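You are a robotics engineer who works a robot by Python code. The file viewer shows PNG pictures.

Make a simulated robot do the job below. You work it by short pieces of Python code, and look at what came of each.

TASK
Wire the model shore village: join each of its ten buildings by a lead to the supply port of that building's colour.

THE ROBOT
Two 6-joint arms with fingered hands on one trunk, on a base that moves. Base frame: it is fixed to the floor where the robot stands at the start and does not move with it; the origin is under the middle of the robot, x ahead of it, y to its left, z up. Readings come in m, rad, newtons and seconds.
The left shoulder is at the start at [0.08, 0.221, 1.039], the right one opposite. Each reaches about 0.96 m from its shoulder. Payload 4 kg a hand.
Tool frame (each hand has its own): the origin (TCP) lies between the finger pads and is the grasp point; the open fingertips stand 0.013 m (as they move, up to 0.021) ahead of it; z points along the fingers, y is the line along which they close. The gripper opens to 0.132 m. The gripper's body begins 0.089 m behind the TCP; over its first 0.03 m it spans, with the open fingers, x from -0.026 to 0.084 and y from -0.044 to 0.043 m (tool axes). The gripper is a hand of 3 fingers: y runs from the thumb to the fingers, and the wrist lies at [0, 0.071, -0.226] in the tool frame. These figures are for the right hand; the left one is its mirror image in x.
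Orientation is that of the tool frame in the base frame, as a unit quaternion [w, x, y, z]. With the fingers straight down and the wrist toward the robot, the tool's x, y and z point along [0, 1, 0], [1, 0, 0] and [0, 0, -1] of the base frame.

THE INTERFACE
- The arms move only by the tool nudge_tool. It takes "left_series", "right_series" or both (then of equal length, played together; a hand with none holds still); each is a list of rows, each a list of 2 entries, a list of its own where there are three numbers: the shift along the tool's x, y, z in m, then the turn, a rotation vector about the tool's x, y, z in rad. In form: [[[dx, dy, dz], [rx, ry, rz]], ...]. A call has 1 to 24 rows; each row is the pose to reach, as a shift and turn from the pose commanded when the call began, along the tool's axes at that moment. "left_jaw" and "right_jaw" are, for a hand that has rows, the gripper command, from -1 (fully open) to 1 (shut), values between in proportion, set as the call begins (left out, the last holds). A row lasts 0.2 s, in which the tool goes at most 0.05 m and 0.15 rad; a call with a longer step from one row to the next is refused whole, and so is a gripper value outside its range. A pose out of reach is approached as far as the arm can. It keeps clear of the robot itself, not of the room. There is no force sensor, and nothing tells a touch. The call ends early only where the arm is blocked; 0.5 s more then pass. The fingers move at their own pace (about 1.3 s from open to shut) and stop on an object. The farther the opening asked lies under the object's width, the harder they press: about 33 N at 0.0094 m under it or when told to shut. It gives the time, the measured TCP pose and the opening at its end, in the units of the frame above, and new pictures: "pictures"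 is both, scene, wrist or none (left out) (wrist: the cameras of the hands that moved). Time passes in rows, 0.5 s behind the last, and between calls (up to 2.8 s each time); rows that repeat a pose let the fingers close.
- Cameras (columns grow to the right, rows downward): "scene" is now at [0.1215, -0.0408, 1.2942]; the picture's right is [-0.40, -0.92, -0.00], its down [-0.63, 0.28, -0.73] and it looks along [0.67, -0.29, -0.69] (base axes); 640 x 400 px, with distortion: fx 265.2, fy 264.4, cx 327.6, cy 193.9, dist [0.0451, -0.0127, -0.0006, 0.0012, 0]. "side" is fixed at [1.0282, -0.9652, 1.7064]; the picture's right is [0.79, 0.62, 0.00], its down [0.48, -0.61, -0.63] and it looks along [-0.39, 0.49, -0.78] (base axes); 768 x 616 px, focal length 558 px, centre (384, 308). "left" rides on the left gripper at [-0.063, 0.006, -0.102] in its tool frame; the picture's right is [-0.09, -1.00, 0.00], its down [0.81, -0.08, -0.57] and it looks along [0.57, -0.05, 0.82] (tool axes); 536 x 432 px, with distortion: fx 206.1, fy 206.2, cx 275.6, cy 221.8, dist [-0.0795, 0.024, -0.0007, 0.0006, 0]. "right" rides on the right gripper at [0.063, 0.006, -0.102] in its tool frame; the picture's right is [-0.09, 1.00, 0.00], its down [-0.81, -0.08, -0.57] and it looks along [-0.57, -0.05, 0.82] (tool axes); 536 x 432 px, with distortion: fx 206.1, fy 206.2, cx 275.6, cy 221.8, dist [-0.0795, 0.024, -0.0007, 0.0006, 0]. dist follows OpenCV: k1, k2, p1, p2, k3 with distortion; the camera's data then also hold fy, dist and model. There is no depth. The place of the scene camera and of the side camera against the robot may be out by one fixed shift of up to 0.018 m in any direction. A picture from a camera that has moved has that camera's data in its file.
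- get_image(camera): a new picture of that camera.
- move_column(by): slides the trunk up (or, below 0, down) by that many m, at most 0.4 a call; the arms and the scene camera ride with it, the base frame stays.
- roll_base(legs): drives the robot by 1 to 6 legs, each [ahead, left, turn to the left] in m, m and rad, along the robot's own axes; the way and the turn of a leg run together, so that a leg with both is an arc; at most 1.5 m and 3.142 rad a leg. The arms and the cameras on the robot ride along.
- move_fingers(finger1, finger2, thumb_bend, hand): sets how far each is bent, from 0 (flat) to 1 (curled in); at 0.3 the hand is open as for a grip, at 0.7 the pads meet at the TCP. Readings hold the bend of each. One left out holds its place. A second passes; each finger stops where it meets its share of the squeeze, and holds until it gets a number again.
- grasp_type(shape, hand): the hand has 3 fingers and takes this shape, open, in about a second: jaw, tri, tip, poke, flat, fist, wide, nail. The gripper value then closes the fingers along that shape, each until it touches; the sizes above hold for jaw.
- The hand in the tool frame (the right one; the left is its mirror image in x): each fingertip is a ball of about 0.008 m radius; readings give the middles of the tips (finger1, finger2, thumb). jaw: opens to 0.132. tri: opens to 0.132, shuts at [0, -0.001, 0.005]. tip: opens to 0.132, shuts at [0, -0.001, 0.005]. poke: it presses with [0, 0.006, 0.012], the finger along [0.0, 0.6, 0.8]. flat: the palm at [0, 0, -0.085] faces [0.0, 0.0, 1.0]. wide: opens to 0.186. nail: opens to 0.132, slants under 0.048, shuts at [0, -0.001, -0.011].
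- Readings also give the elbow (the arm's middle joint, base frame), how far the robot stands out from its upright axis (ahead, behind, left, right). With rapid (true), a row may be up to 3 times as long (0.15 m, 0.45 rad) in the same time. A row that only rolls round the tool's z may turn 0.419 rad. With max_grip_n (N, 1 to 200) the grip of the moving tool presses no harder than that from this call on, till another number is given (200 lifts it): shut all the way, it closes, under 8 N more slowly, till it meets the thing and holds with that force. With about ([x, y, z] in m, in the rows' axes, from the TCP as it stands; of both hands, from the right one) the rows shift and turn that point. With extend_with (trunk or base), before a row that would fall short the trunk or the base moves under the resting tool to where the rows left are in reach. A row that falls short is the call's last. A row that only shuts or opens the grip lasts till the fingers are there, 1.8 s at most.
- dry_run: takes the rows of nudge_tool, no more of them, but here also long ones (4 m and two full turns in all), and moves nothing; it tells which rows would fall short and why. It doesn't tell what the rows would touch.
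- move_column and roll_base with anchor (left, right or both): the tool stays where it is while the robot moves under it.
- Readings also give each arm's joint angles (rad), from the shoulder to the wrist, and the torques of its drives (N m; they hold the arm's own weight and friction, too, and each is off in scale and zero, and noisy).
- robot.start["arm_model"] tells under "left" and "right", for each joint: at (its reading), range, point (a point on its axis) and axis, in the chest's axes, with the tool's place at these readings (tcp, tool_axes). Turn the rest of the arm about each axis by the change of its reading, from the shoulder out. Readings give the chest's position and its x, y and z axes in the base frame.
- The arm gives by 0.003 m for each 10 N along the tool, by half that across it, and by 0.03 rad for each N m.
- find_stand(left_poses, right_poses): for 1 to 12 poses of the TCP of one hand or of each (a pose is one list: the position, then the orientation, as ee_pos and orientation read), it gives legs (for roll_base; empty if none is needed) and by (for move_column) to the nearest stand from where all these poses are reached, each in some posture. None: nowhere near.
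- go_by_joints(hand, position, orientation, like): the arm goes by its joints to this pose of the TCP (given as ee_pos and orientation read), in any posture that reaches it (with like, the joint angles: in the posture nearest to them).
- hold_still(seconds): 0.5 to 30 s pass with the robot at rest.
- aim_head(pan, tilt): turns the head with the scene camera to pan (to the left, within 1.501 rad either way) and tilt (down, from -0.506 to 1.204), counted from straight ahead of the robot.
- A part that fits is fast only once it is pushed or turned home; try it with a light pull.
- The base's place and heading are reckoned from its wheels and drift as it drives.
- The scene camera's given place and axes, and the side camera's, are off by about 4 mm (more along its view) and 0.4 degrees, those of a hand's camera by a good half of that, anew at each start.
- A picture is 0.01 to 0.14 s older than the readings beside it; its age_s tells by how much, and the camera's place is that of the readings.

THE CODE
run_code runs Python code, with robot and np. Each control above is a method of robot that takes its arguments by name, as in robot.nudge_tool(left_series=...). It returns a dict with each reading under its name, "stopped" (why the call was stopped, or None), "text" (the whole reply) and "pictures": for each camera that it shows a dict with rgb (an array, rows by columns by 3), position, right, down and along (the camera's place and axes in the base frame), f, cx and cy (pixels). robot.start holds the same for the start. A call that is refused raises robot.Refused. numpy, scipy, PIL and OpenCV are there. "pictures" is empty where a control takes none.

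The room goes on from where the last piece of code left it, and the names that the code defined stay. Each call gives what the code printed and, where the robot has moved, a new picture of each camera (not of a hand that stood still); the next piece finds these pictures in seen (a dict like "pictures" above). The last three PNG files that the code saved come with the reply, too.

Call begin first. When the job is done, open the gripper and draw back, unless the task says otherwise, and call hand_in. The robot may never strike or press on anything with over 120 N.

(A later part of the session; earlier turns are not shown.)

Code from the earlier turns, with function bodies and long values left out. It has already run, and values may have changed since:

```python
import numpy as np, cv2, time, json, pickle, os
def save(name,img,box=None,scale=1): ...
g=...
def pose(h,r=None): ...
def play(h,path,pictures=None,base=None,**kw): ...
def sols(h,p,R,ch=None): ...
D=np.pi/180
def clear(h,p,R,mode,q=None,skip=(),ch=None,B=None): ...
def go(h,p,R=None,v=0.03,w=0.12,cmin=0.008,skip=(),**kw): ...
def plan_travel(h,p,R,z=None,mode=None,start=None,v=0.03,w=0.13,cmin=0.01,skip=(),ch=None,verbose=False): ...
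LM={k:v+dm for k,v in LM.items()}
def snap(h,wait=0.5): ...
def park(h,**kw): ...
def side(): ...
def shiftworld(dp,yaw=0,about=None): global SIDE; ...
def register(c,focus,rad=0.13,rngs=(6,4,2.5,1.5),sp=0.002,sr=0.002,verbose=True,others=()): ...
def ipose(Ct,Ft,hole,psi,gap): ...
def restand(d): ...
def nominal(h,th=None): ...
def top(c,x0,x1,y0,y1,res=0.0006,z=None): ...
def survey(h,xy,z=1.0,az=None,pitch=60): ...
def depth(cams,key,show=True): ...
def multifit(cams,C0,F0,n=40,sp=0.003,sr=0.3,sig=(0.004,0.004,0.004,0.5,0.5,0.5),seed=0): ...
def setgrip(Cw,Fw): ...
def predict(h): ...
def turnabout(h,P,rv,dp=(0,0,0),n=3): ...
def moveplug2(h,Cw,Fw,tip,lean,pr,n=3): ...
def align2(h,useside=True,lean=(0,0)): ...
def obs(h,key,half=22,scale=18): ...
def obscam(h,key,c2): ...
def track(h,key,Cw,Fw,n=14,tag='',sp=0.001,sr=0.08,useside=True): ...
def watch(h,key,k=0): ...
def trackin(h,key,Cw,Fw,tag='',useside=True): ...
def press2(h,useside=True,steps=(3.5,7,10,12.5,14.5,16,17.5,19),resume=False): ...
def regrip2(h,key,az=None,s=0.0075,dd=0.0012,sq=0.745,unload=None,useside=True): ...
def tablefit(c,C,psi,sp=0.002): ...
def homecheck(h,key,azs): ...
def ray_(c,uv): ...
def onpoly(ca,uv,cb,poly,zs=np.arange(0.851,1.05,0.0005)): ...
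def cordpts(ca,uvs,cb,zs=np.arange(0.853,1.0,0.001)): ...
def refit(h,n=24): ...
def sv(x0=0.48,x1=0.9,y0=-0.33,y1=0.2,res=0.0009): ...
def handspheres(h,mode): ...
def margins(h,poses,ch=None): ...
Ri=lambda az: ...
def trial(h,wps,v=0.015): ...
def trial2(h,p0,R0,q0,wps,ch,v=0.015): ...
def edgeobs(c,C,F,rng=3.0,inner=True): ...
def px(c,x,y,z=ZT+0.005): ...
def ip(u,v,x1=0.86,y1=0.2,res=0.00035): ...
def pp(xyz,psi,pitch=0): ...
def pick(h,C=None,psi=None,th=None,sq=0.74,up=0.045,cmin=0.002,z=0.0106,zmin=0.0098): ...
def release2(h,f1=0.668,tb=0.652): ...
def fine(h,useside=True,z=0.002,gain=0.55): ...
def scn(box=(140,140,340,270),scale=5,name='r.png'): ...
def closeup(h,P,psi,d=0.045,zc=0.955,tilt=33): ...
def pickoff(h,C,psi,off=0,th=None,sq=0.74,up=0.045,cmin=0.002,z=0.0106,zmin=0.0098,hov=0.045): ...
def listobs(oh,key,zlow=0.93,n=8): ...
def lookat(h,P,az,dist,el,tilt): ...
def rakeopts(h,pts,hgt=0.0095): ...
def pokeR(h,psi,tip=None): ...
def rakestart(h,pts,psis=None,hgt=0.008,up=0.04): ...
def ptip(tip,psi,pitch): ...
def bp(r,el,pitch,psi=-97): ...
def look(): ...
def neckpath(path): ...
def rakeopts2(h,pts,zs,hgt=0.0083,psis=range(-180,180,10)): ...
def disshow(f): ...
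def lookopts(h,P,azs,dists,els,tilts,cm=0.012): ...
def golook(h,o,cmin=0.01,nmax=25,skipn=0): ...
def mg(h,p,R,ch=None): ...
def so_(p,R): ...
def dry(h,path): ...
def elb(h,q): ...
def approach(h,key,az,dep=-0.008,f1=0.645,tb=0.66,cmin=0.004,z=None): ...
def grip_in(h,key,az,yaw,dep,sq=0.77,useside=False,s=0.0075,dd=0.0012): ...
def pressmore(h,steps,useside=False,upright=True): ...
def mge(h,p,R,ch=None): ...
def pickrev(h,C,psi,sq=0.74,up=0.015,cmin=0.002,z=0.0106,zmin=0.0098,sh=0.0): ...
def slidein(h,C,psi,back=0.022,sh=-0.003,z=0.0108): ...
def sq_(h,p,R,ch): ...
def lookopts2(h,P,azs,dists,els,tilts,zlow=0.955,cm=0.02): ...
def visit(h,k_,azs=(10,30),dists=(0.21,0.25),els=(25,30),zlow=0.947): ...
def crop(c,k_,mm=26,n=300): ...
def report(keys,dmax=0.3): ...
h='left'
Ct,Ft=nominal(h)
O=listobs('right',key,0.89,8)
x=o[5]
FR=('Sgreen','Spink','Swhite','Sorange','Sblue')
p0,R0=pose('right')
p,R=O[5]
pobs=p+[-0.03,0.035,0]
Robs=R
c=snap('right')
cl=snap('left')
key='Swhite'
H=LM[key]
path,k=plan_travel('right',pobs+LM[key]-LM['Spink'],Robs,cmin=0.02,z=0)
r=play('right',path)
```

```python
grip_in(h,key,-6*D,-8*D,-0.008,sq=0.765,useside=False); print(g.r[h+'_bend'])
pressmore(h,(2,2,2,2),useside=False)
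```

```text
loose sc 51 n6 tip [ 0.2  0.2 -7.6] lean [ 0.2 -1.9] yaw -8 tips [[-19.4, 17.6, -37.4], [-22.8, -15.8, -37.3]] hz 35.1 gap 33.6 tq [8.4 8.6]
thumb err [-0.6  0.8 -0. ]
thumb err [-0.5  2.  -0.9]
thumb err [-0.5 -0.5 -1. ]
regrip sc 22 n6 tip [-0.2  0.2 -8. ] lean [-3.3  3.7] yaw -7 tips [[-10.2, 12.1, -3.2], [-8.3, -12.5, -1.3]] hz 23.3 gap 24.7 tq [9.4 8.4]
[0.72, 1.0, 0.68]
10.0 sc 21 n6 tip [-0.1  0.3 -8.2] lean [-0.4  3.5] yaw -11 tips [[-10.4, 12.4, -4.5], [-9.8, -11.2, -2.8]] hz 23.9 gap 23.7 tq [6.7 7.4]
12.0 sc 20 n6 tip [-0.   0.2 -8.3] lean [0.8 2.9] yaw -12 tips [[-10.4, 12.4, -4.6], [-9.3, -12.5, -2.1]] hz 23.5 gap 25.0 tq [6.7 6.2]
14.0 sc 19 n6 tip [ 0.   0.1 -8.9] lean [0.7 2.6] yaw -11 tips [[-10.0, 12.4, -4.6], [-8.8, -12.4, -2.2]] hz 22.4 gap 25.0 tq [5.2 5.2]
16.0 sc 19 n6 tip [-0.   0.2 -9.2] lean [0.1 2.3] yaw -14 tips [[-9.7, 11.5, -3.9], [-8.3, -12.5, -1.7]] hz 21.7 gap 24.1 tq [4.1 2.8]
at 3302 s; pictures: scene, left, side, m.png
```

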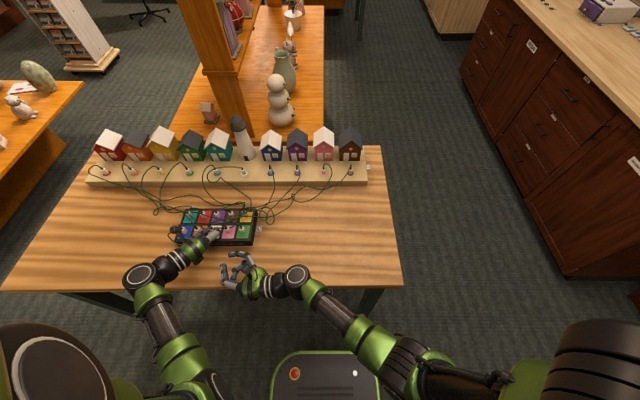

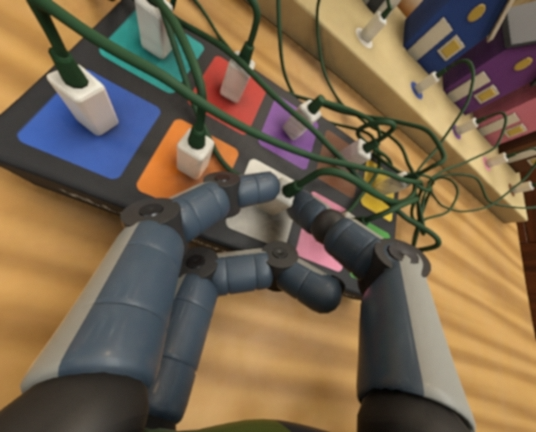

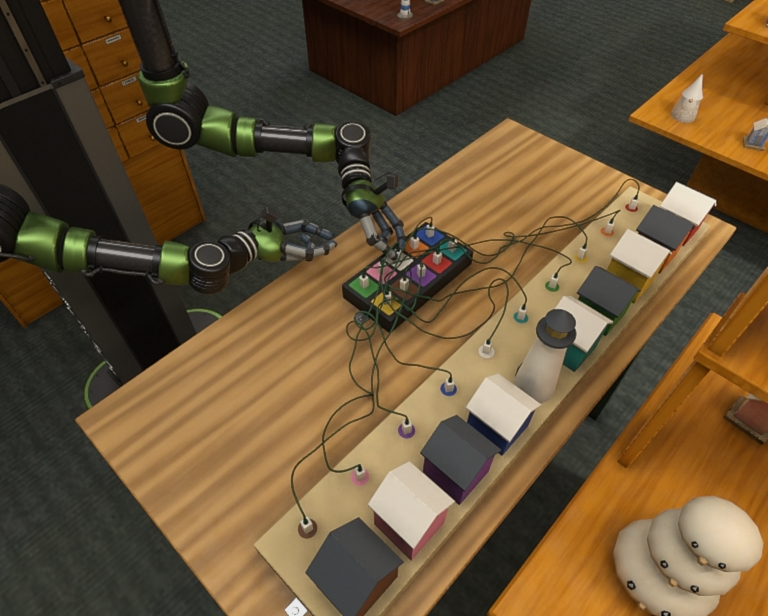

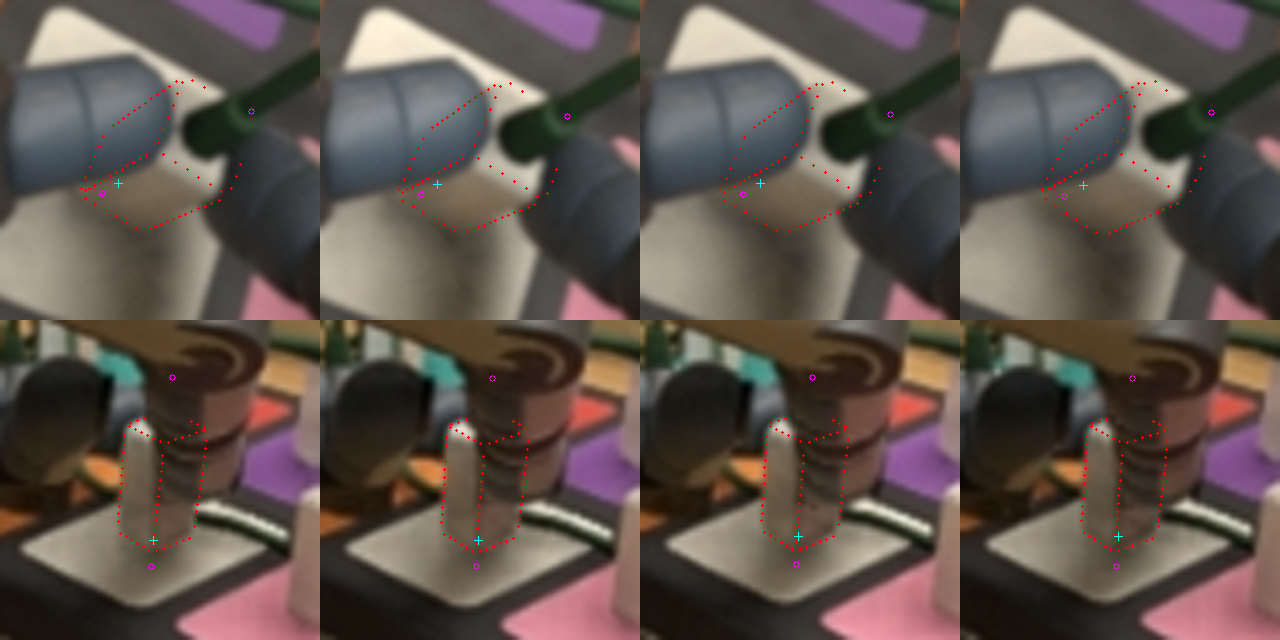

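```python
g.pressed-=2.0; release2(h,f1=0.678,tb=0.65)
g.useobs=False
go('left',pose('left')[0]+[-0.02,0.02,0.09],v=0.02); park('left')
go('right',pose('right')[0]+[0,0,0.11],v=0.02); restand([0,0,-0.08])
def frontrow():
    FV={}
    for k_ in FR:
        path,k=plan_travel('right',x[1]+LM[k_]-LM['Spink'],x[2],cmin=0.012,z=0)
        if path is None: print(k_,'no path',k[:1]); continue
        r=play('right',path)
        if r.get('bad'): break
        FV[k_]=snap('right')
    return FV
FV=frontrow()
for k_ in FV: depth([FV[k_]],k_)
BR=('Syellow','Sbrown','Spurple','Sred','Steal')
for k_,f_ in zip(BR,FR): depth([FV[f_]],k_)
save('v1.png',np.vstack([np.hstack([crop(FV[f_],k_,mm=24,n=380) for k_,f_ in list(zip(row,FR))[::-1]]) for row in (BR,FR)]))
```

```text
gap 33.3 [0.67, 1.0, 0.64]
seated Swhite tip [-0.1  0.4 -8.6] lean [-1.4 -1.8] rms 1.23 reg 152
stand [-0.7901 -0.363   1.3807]
Sgreen sc 40.1 depth [-8.8, -8.8, -9.0, -8.9, -9.0] sd 0.24 yaw -12 lean [1.4 0.4] dist [0.17] reg [119]
Spink sc 41.0 depth [-8.7, -8.7, -8.8, -8.7] sd 0.23 yaw 74 lean [-0.5 -1.7] dist [0.17] reg [146]
Swhite sc 40.8 depth [-8.6, -8.6, -8.6, -8.6, -8.6] sd 0.22 yaw 77 lean [-0.5 -2.8] dist [0.17] reg [158]
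Sorange sc 41.1 depth [-8.5, -8.5, -8.5, -8.5, -8.5] sd 0.23 yaw -13 lean [ 0.2 -1.1] dist [0.17] reg [124]
Sblue sc 43.8 depth [-8.4, -8.4, -8.5, -8.5, -8.4] sd 0.23 yaw -22 lean [-0.5 -1.1] dist [0.17] reg [77]
Syellow sc 33.9 depth [-8.3, -8.2, -8.2, -8.2, -8.3] sd 0.20 yaw 40 lean [-1.6 -0.4] dist [0.22] reg [119]
Sbrown sc 44.4 depth [-8.5, -8.5, -8.5, -8.5, -8.5] sd 0.17 yaw -7 lean [-1.7  1. ] dist [0.22] reg [153]
Spurple sc 34.1 depth [-8.3, -8.4, -8.4, -8.3, -8.4] sd 0.20 yaw -24 lean [-0.4  1.1] dist [0.22] reg [160]
Sred sc 41.7 depth [-8.1, -8.1, -8.1, -8.1, -8.1] sd 0.19 yaw -4 lean [1.  0.6] dist [0.22] reg [125]
Steal sc 38.5 depth [-8.7, -8.7, -8.7, -8.7, -8.7] sd 0.20 yaw -13 lean [-1.6  0.7] dist [0.22] reg [83]
at 3322 s; pictures: scene, right, left, side, s.png, v1.png
```

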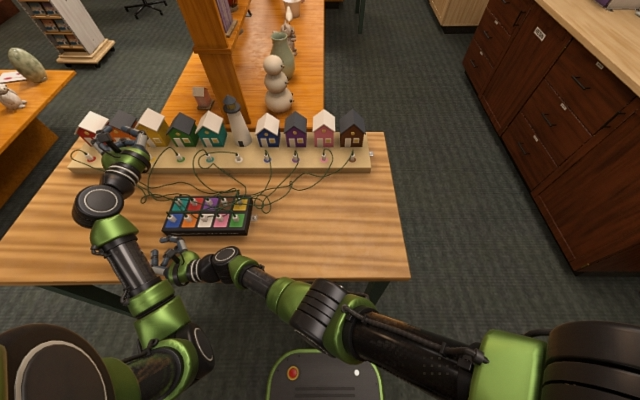

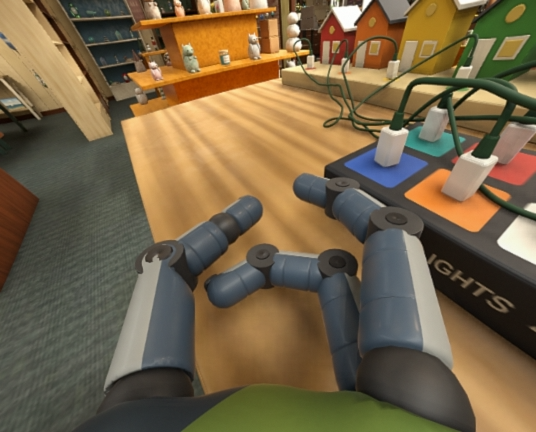

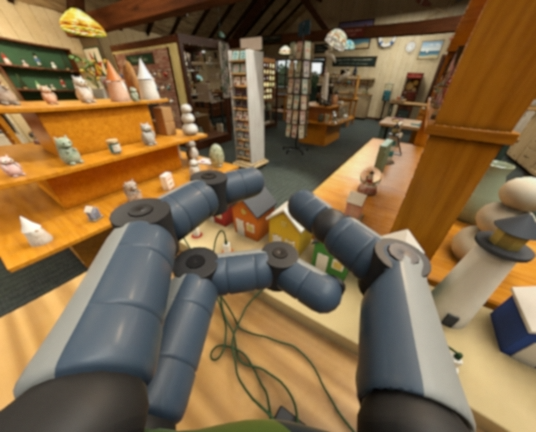

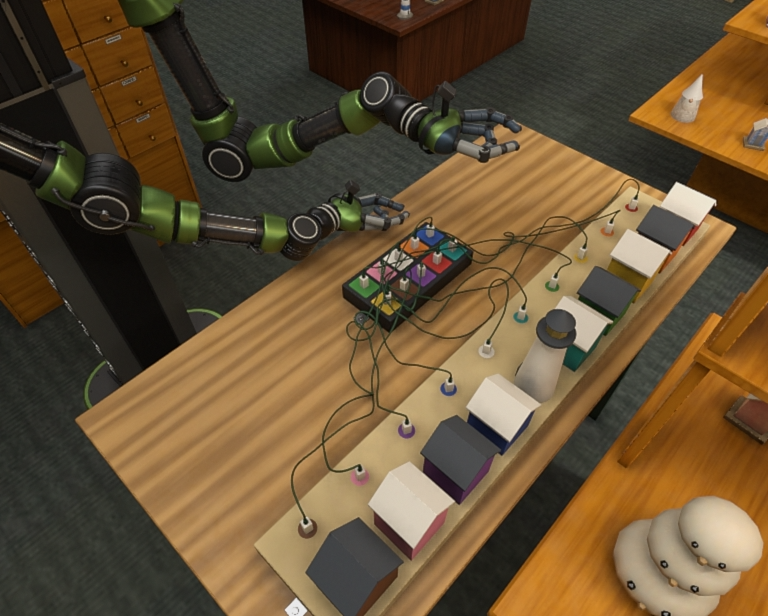

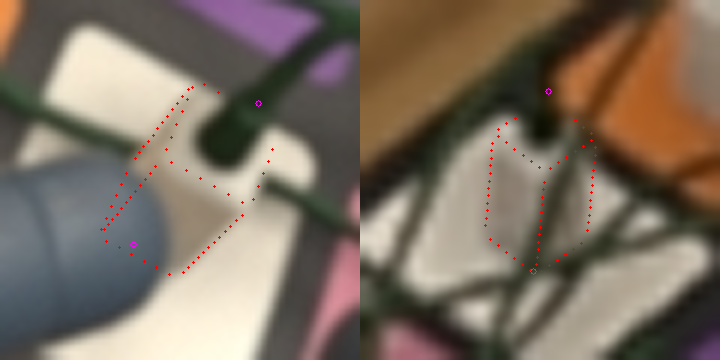

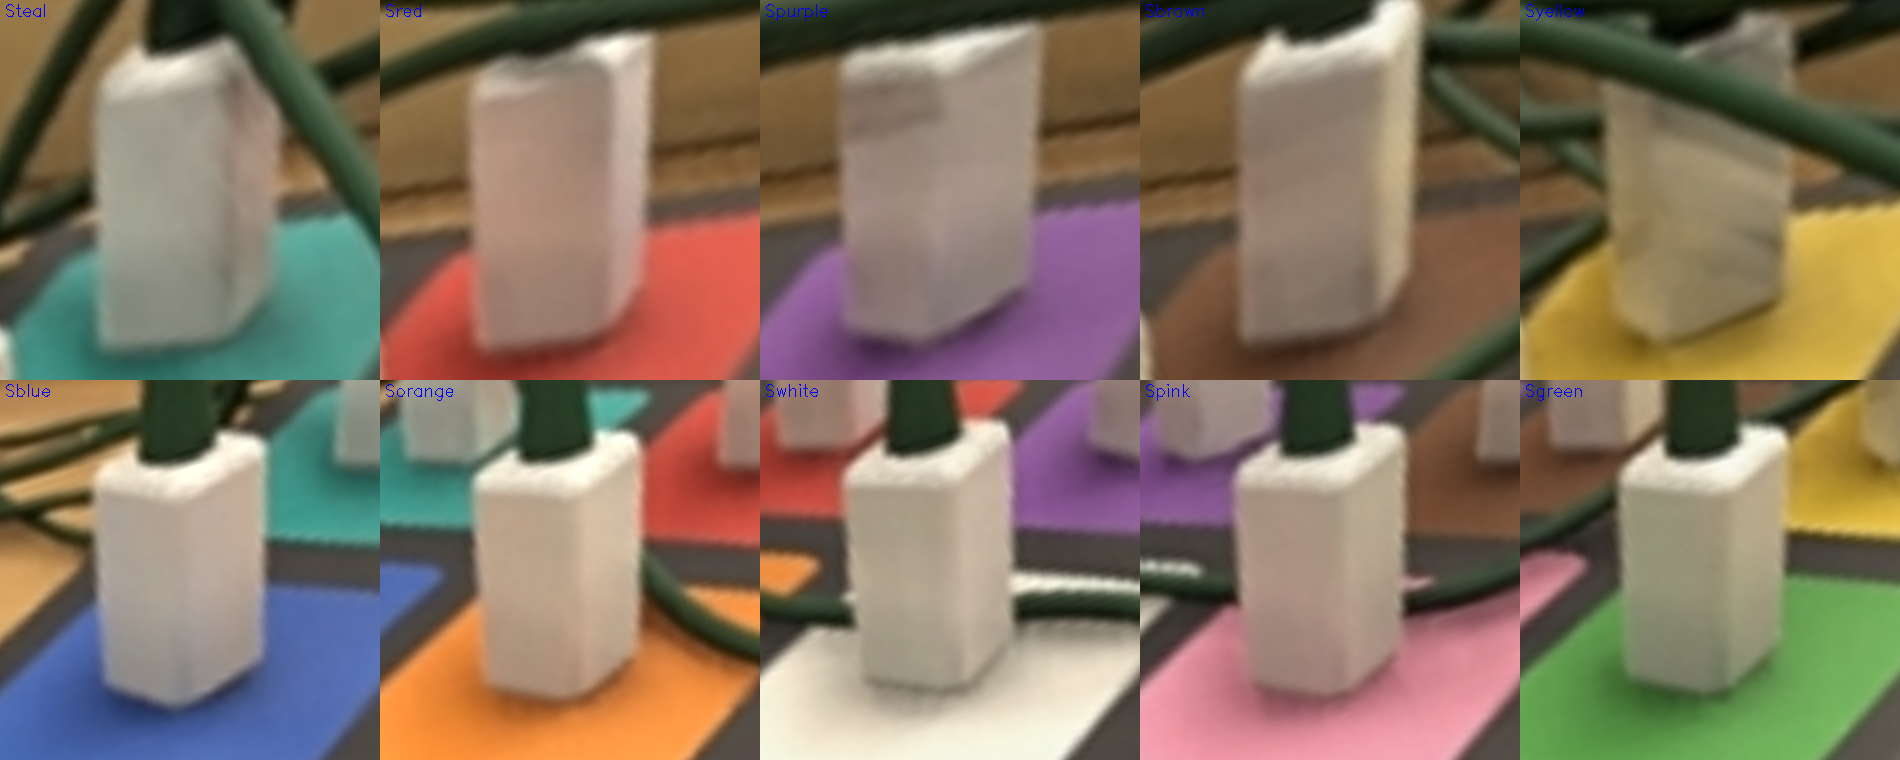

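```python
p0,R0=pose('right'); go('right',p0+[0,-0.06,0.06],v=0.02); go('right',p0+[0.02,-0.2,0.12],v=0.03); park('right')
restand([0.035,0.33,0.04])
c1=survey('right',(0.53,-0.36),1.10); c2=register(c1,'Swhite',verbose=True,rngs=(8,5,3,1.5),sp=0.006)
shiftworld(-c2['shift'][:3]*[1,1,0])
```

```text
stand [-0.7515 -0.0284  1.4205]
reg right n 250 / 261 focus 29 shift [-2.  -2.3  0.4 -0.5 -0.2  2.4]
at 3344 s; pictures: scene, right, left, side
```

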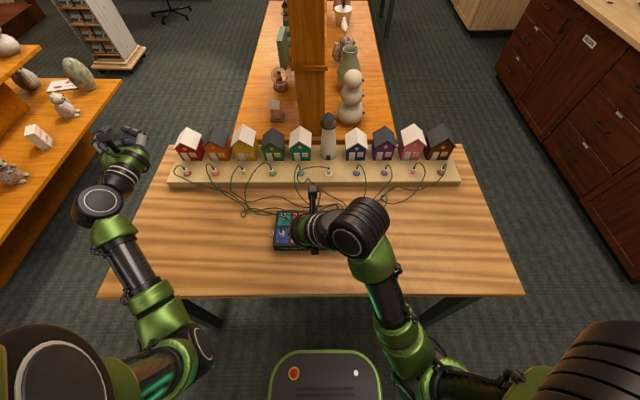

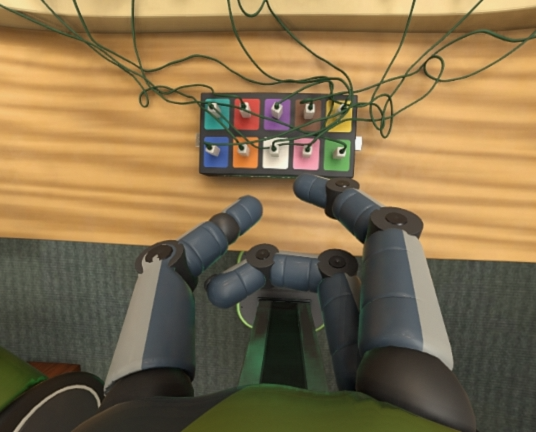

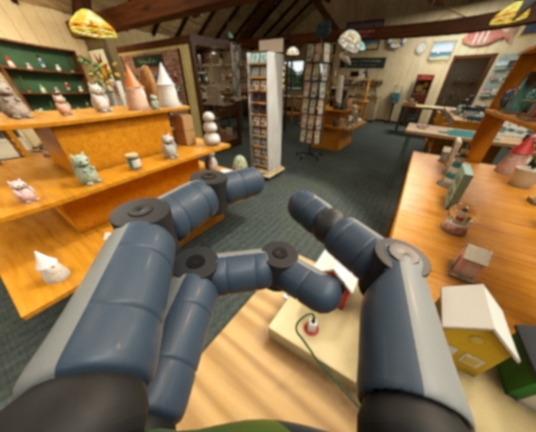

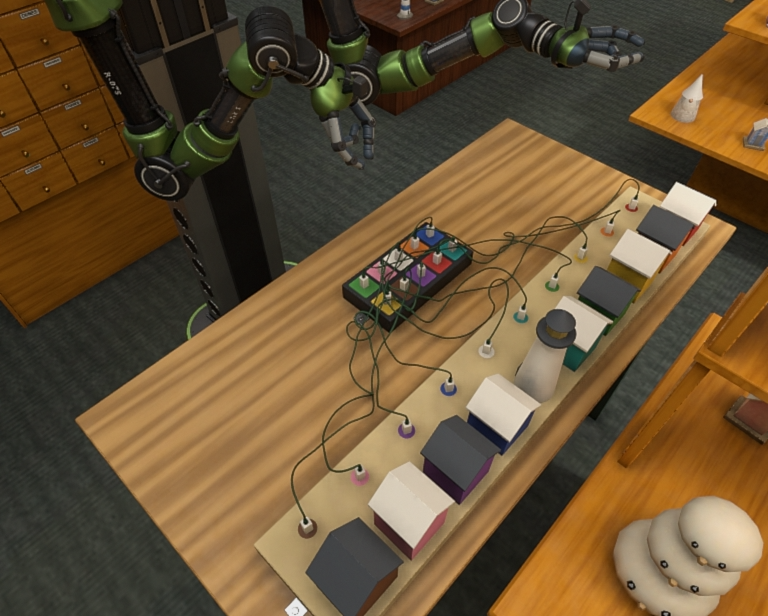

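```python
VIEWS=[]
for k_ in ('Hteal','Hgreen','Hyellow','Horange','Hred'):
    visit('right',k_,azs=(10,30,45),dists=(0.21,0.25,0.28),els=(25,30),zlow=0.968)
report(('Hred','Horange','Hyellow','Hgreen','Hteal'),dmax=0.32)
```

```text
Hteal {'az': 10, 'dist': 0.25, 'el': 25, 'fam': 'd', 't': 65, 'dy': 0, 'm': 0.77, 'cl': (0.041, 'Spurple', 23), 'low': 0.97, 'uv': array([-0. , -0.7])}
Hgreen {'az': 30, 'dist': 0.25, 'el': 25, 'fam': 'd', 't': 65, 'dy': 0, 'm': 1.05, 'cl': (0.041, 'Spurple', 23), 'low': 0.97, 'uv': array([-0. , -0.7])}
Hyellow {'az': 45, 'dist': 0.25, 'el': 25, 'fam': 'd', 't': 65, 'dy': 0, 'm': 1.24, 'cl': (0.056, 'Steal', 23), 'low': 0.97, 'uv': array([-0. , -0.7])}
Horange {'az': 30, 'dist': 0.25, 'el': 25, 'fam': 'd', 't': 65, 'dy': 30, 'm': 0.94, 'cl': (0.116, 'Steal', 23), 'low': 0.97, 'uv': array([-0.63, -0.72])}
Hred {'az': 45, 'dist': 0.28, 'el': 25, 'fam': 'd', 't': 65, 'dy': 30, 'm': 0.67, 'cl': (0.12, 'houses', 18), 'low': 0.983, 'uv': array([-0.63, -0.72])}
Hred sc 40.8 depth [-8.6, -8.5, -8.6, -8.7, -8.5] sd 0.26 yaw 20 lean [-0.2 -0.5] dist [0.28] reg [30]
Hred sc 41.7 depth [-8.5, -8.5, -8.5, -8.5, -8.5] sd 0.24 yaw 20 lean [-0.7 -1.4] dist [0.32] reg [63]
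  all: Hred sc 82.1 depth [-8.6, -8.5, -8.6, -8.6, -8.6] sd 0.22 yaw 21 lean [-0.9 -1.2] dist [0.28, 0.32] reg [30, 63]
Horange sc 43.0 depth [-8.8, -8.8, -8.8, -8.8, -8.9] sd 0.25 yaw 17 lean [ 0.6 -0.9] dist [0.25] reg [62]
Hyellow sc 40.1 depth [-7.5, -7.5, -7.5, -7.5, -7.5] sd 0.23 yaw -15 lean [ 1.2 -3.8] dist [0.25] reg [75]
Hyellow sc 39.0 depth [-7.3, -7.3, -7.3, -7.3, -7.3] sd 0.21 yaw -12 lean [ 0.7 -3.2] dist [0.32] reg [78]
  all: Hyellow sc 77.3 depth [-7.4, -7.4, -7.4, -7.4, -7.4] sd 0.19 yaw -14 lean [ 0.8 -4.5] dist [0.25, 0.32] reg [75, 78]
Hgreen sc 39.4 depth [-8.6, -8.6, -8.6, -8.6, -8.6] sd 0.30 yaw 8 lean [ 0.5 -2.3] dist [0.19] reg [40]
Hgreen sc 42.6 depth [-8.4, -8.4, -8.4, -8.4, -8.4] sd 0.24 yaw 8 lean [-0.2 -3. ] dist [0.25] reg [64]
Hgreen sc 39.7 depth [-8.4, -8.4, -8.4, -8.4, -8.4] sd 0.21 yaw 7 lean [ 0.3 -3.2] dist [0.29] reg [55]
  all: Hgreen sc 119.9 depth [-8.5, -8.5, -8.5, -8.5, -8.5] sd 0.16 yaw 8 lean [-0.  -2.7] dist [0.19, 0.25, 0.29] reg [40, 64, 55]
Hteal sc 32.4 depth [-8.8, -8.8, -8.8, -8.8, -8.8] sd 0.26 yaw 17 lean [0.6 0.6] dist [0.21] reg [46]
Hteal sc 35.7 depth [-8.5] sd 0.28 yaw 16 lean [-0.4  0.5] dist [0.25] reg [68]
  all: Hteal sc 65.3 depth [-8.6, -8.6, -8.6, -8.6, -8.6] sd 0.23 yaw 16 lean [0.5 0.6] dist [0.21, 0.25] reg [46, 68]
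at 3359 s; pictures: scene, right, side, v1.png
```

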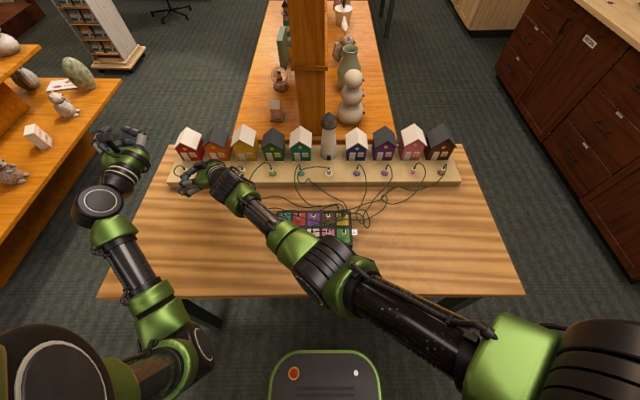

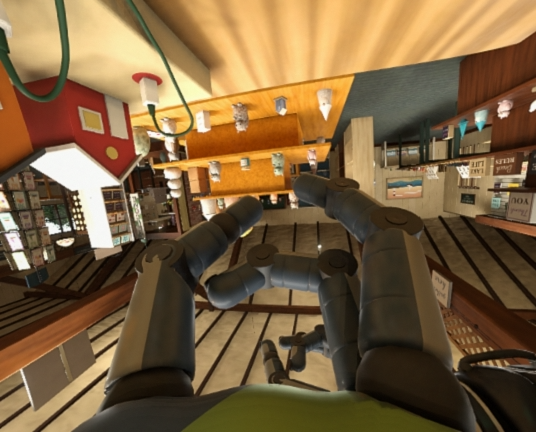

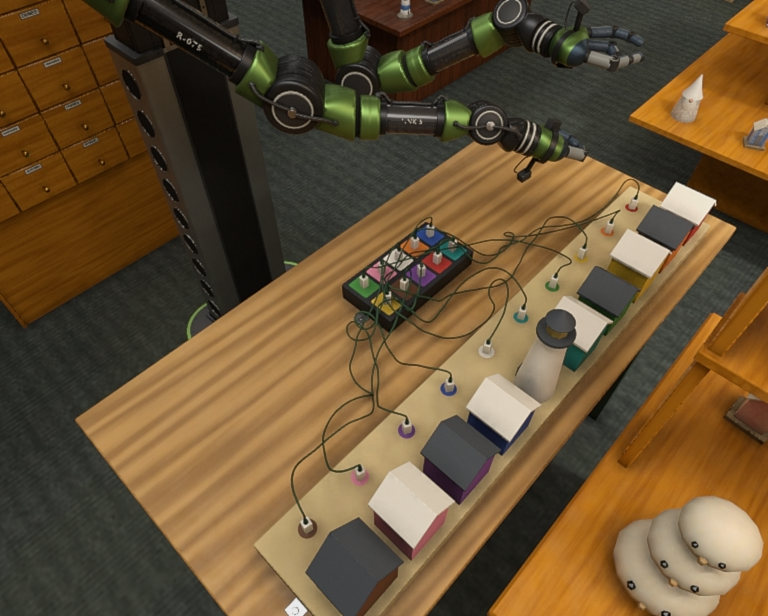

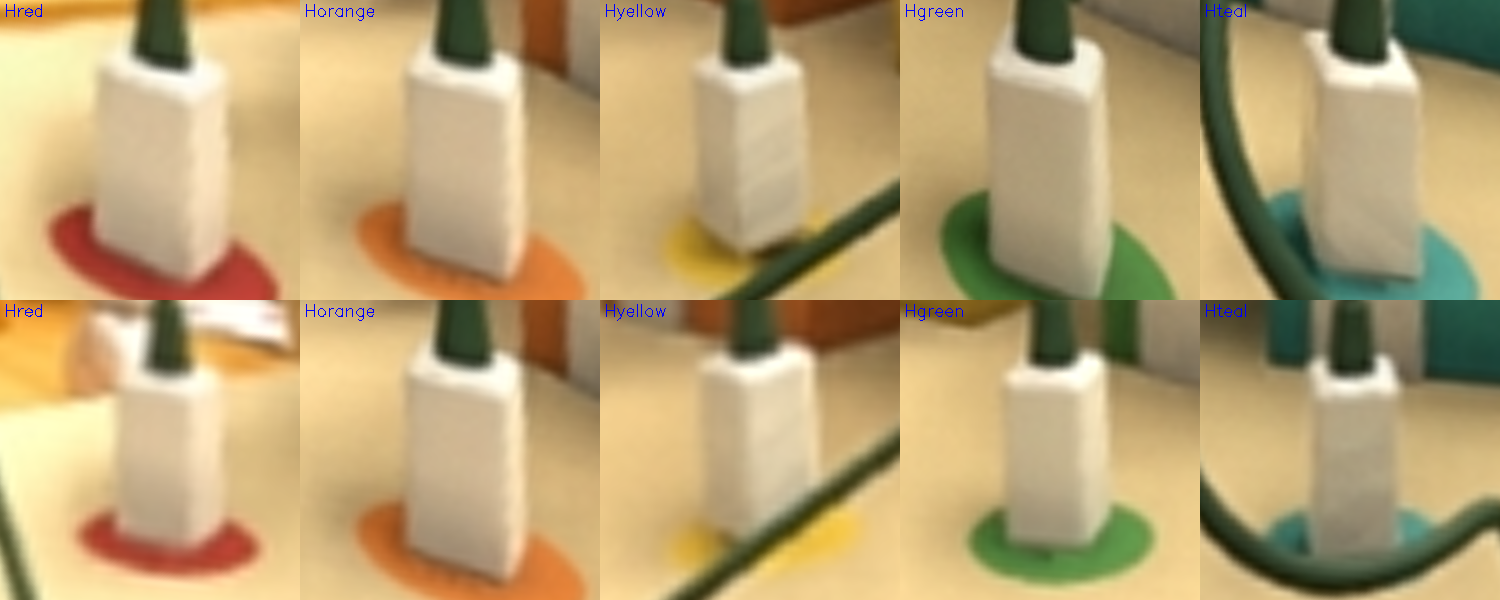

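```python
go('right',pose('right')[0]+[0,-0.04,0.06],v=0.02)
key='Hyellow'; H=LM[key]
c=survey('right',(0.72,-0.15),1.12)
save('v1.png',top(c,0.62,0.94,-0.36,0.10,0.0004,0.90))
for hh in ('left','right'):
    Ct,Ft=nominal(hh)
    for a in (-25,-14,0,15):
        p,R=ipose(Ct,Ft,H,a*D,-0.009); s=[(round(m,2),q[3:].round(2).tolist(),elb(hh,q)[:2].round(2).tolist()) for m,q in sols(hh,p,R) if q[5]<0]
        print(hh,a,s,clear(hh,p,R,'pinch',skip=('base',key)))
```

```text
left -25 [(0.61, [0.88, 1.36, -1.39, 0.63], [0.28, 0.31])] (0.025194390310894738, 'houses', 0)
left -14 [(0.83, [1.08, 1.36, -1.18, 0.76], [0.24, 0.28])] (0.029069454775384383, 'houses', 0)
left 0 [(1.13, [1.25, 1.31, -0.87, 0.91], [0.21, 0.26])] (0.03127112614455254, 'houses', 14)
left 15 [(1.24, [1.32, 1.15, -0.52, 1.13], [0.2, 0.24])] (0.02752454129363409, 'houses', 14)
right -25 [] (0.02825232673835018, 'houses', 14)
right -14 [] (0.030996091548506473, 'houses', 14)
right 0 [] (0.02946536769919067, 'houses', 0)
right 15 [] (0.024188249190127672, 'houses', 0)
at 3369 s; pictures: scene, right, side, v1.png
```

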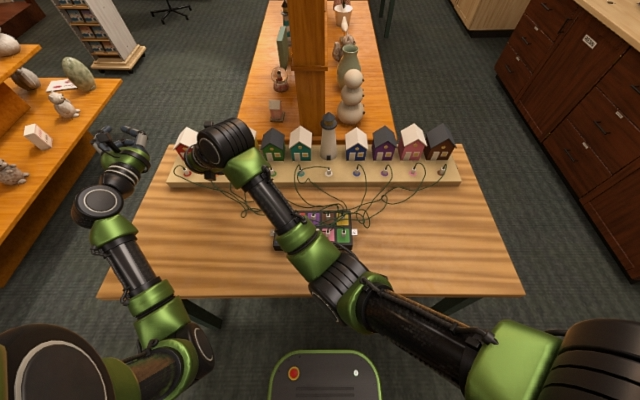

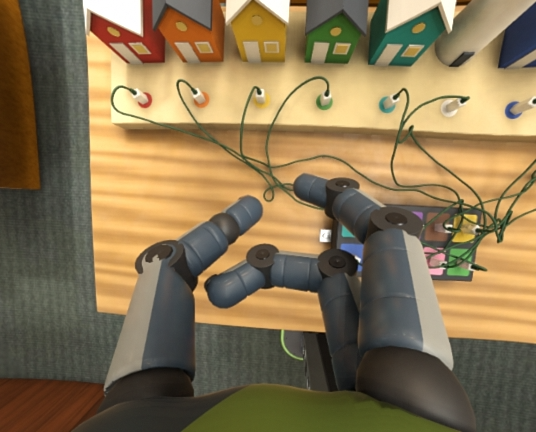

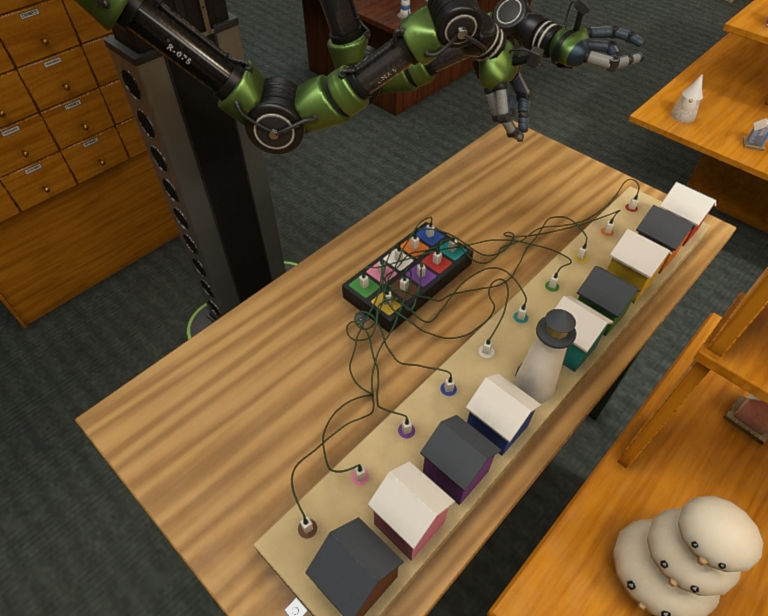

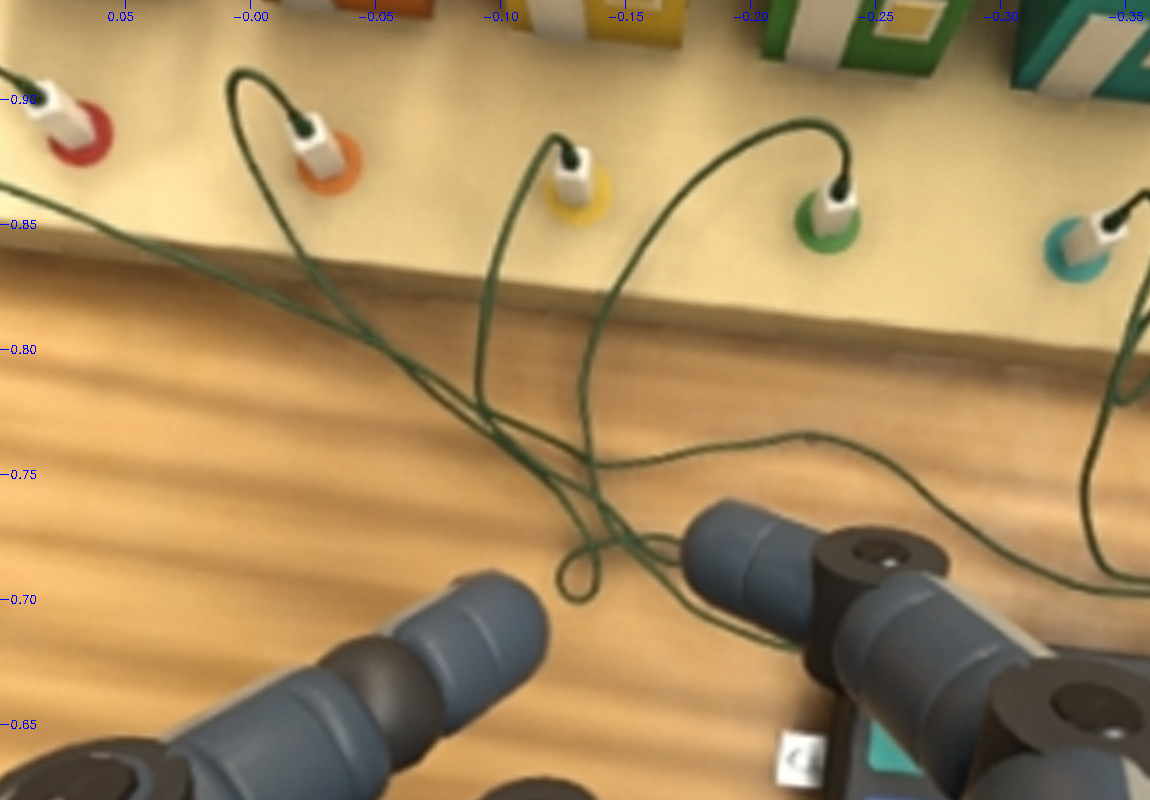

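```python
survey('right',(0.62,-0.55),1.12)
h='left'; Ct,Ft=nominal(h)
approach('left',key,-12*D,dep=-0.0074,z=1.05,f1=0.64)
O2=listobs('right',key,0.965,8)
for p,R in O2: print(mge('right',p,R))
save('v1.png',side()['rgb'],box=(490,150,660,330),scale=5)
```

```text
0.6 (0.0226, 'Hyellow', 0) 0.332
0 6.6 {'daz': 80, 'el': 32, 'dist': 0.25, 'fam': 'd', 't': 50, 'dy': -30, 'm': 0.73, 'a': 0.059, 'cl': (0.039679564021110024, 'houses', 14)} cam [ 0.717 -0.277  1.018] low [ 0.827 -0.24   0.989] 0.981
1 6.8 {'daz': 95, 'el': 32, 'dist': 0.25, 'fam': 'd', 't': 50, 'dy': 0, 'm': 1.08, 'a': 0.043, 'cl': (0.029243063538298652, 'houses', 18)} cam [ 0.76  -0.311  1.018] low [ 0.812 -0.207  0.989] 0.981
2 7.0 {'daz': 65, 'el': 32, 'dist': 0.25, 'fam': 'd', 't': 50, 'dy': -30, 'm': 0.46, 'a': 0.04, 'cl': (0.07292100244491939, 'Hgreen', 0)} cam [ 0.684 -0.232  1.018] low [ 0.8   -0.225  0.989] 0.981
3 7.1 {'daz': 80, 'el': 40, 'dist': 0.25, 'fam': 'd', 't': 50, 'dy': 0, 'm': 1.07, 'a': 0.037, 'cl': (0.0588727510564317, 'houses', 16)} cam [ 0.731 -0.262  1.046] low [ 0.809 -0.176  1.017] 1.009
4 7.1 {'daz': 80, 'el': 40, 'dist': 0.25, 'fam': 'd', 't': 30, 'dy': -30, 'm': 0.43, 'a': 0.049, 'cl': (0.03975778794528712, 'houses', 14)} cam [ 0.731 -0.262  1.046] low [ 0.825 -0.23   0.979] 0.971
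5 7.2 {'daz': 80, 'el': 25, 'dist': 0.3, 'fam': 'd', 't': 50, 'dy': -30, 'm': 0.68, 'a': 0.099, 'cl': (0.06289539169749983, 'Sred', 23)} cam [ 0.673 -0.318  1.012] low [ 0.784 -0.281  0.983] 0.975
6 7.2 {'daz': 95, 'el': 40, 'dist': 0.25, 'fam': 'd', 't': 50, 'dy': 0, 'm': 1.05, 'a': 0.054, 'cl': (0.041133670039117984, 'houses', 16)} cam [ 0.77  -0.294  1.046] low [ 0.823 -0.19   1.017] 1.009
7 7.2 {'daz': 80, 'el': 25, 'dist': 0.3, 'fam': 'd', 't': 50, 'dy': 0, 'm': 1.05, 'a': 0.073, 'cl': (0.06306210625870615, 'Sred', 23)} cam [ 0.673 -0.318  1.012] low [ 0.751 -0.231  0.983] 0.975
(0.73, 0.97, [0.28, -0.05])
(1.08, 1.12, [0.29, -0.1])
(0.46, 0.81, [0.28, -0.01])
(1.07, 1.14, [0.28, -0.06])
(0.43, 0.47, [0.34, -0.01])
(0.68, 1.29, [0.24, -0.09])
(1.05, 1.09, [0.3, -0.08])
(1.05, 1.45, [0.22, -0.12])
at 3378 s; pictures: scene, right, left, side, v1.png
```

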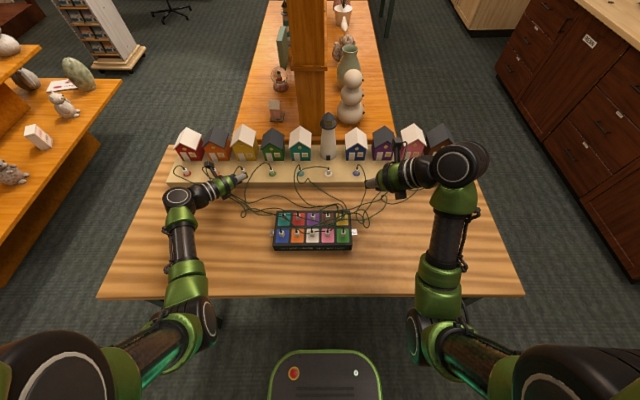

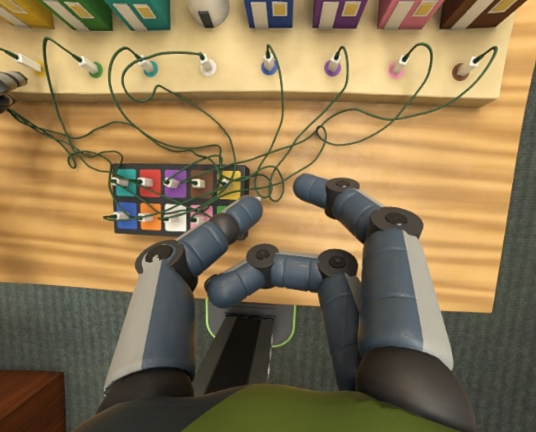

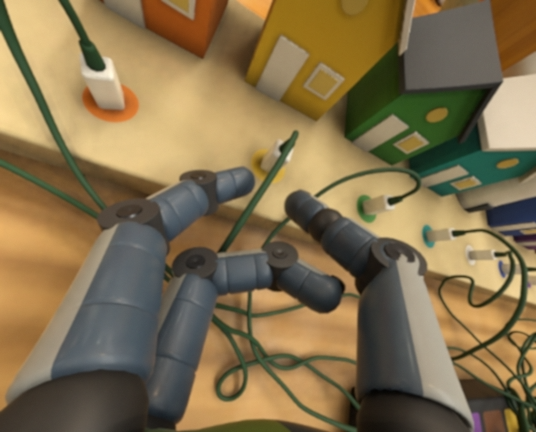

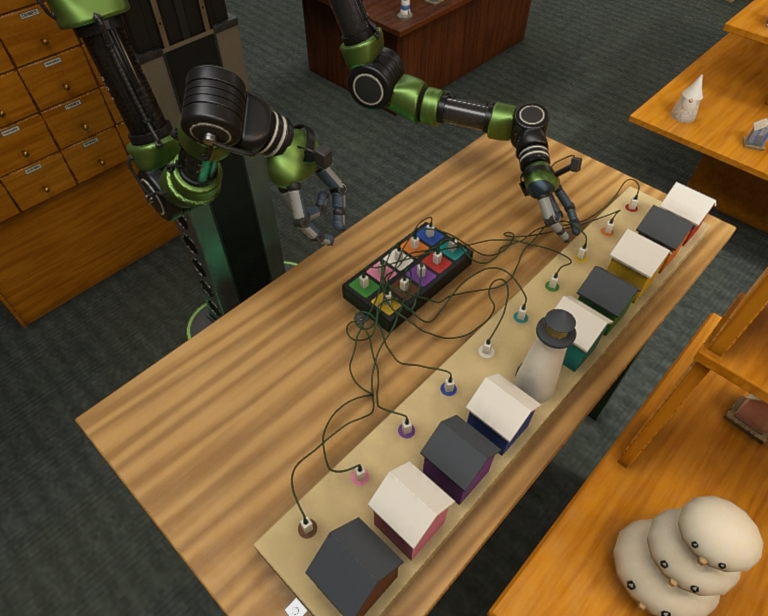

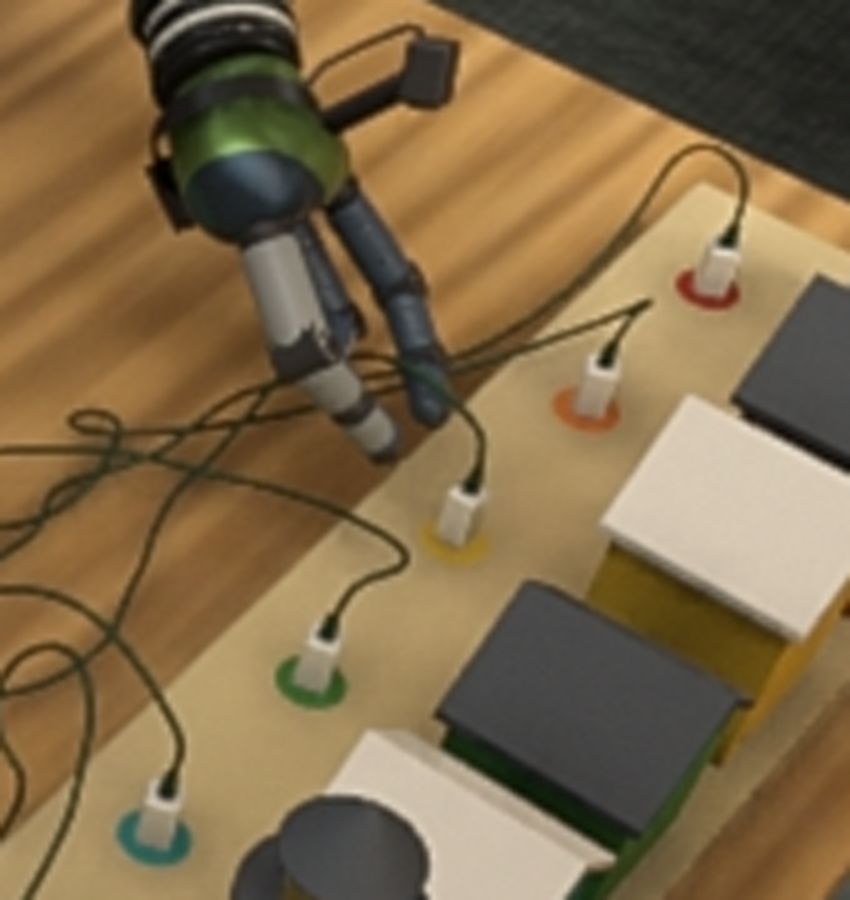

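```python
path,k=plan_travel('right',*O2[2],cmin=0.02,z=1.08); print(k if path else k[:3]); r=play('right',path); assert not r.get('bad')
g.useobs=True
c=snap('right'); depth([c,snap('left')],key)
grip_in(h,key,-12*D,-14*D,-0.0074,sq=0.765,useside=True); print(g.r[h+'_bend'])
```

```text
{'m': 0.061, 'c': (0.0729, 'Hgreen', 0), 'a': 0.04, 'q': array([-0.7955,  0.7759,  0.    ,  0.8096, -1.0566, -1.5437, -0.5259])}
Hyellow sc 61.9 depth [-7.8, -7.8, -7.9, -7.9, -7.9] sd 0.13 yaw -13 lean [ 2.7 -0.5] dist [0.25, 0.16] reg [60, 69]
loose sc 55 n6 tip [ 0.3  0.5 -7.6] lean [ 2.5 -0.9] yaw -13 tips [[-18.8, 20.4, -36.0], [-24.2, -15.4, -36.3]] hz 34.2 gap 36.2 tq [16.5  9.1]
thumb err [-0.5  1.1  0.6]
thumb err [-1.6  0.9 -0.9]
thumb err [ 1.6 -0.8  2.9]
regrip sc 34 n6 tip [-0.1 -0.2 -7.7] lean [-1.2  4.3] yaw -11 tips [[-8.1, 12.7, 0.8], [-9.1, -12.7, 1.7]] hz 22.8 gap 25.3 tq [20.1  9.7]
[0.71, 1.0, 0.68]
at 3401 s; pictures: scene, right, left, side, m.png
```

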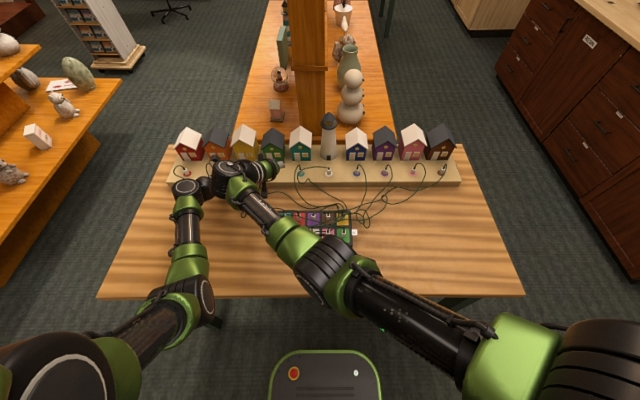

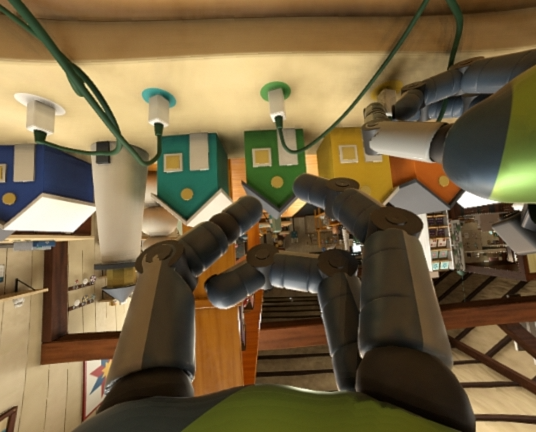

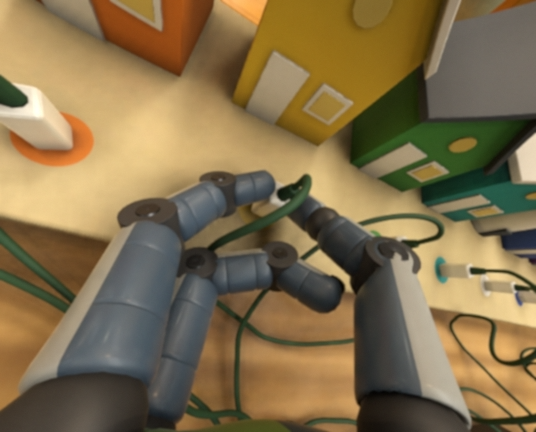

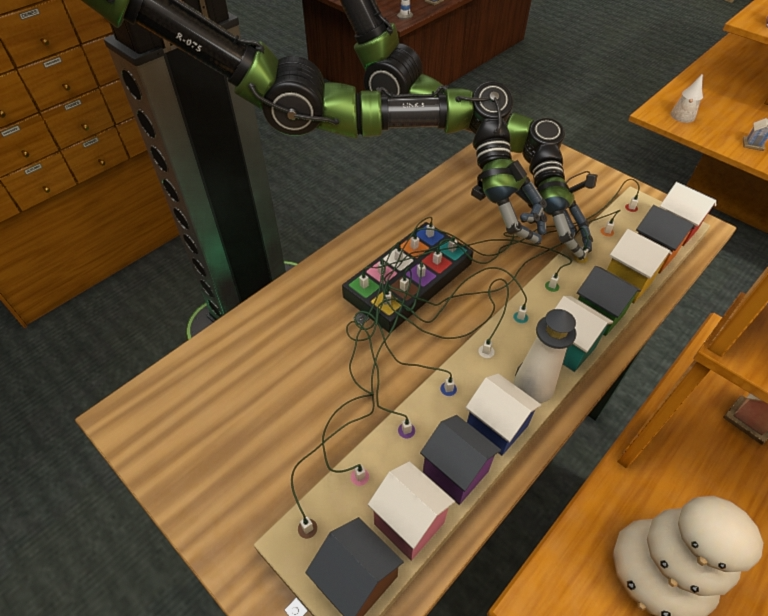

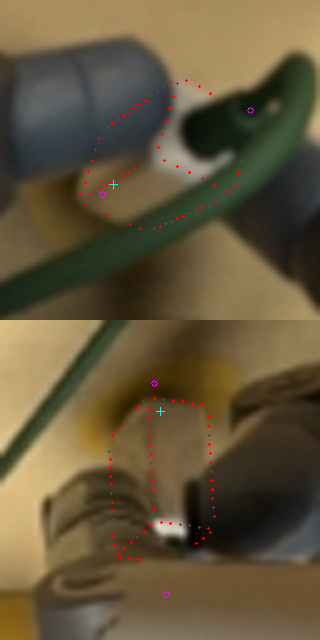

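```python
pressmore(h,(2,2,2,2),useside=True)
```

```text
9.7 sc 36 n6 tip [ 0.   0.2 -7.7] lean [-0.3  4.9] yaw -9 tips [[-8.1, 12.8, 1.0], [-9.3, -12.5, 1.0]] hz 22.9 gap 25.3 tq [16.2  7.6]
11.7 sc 38 n6 tip [-0.1  0.3 -8.2] lean [1.4 3.7] yaw -9 tips [[-8.1, 12.6, 1.5], [-7.3, -11.7, 0.1]] hz 21.4 gap 24.3 tq [15.6  6.5]
13.7 sc 37 n6 tip [ 0.3  0.1 -8.4] lean [2.5 3.3] yaw -6 tips [[-8.2, 12.5, 1.9], [-7.4, -11.7, -0.7]] hz 21.4 gap 24.3 tq [13.5  5.7]
15.7 sc 37 n6 tip [ 0.3 -0.3 -9.8] lean [0.9 1. ] yaw -4 tips [[-7.6, 12.5, 2.4], [-5.8, -11.6, -0.8]] hz 18.9 gap 24.3 tq [14.1  5. ]
at 3406 s; pictures: scene, left, side, m.png
```

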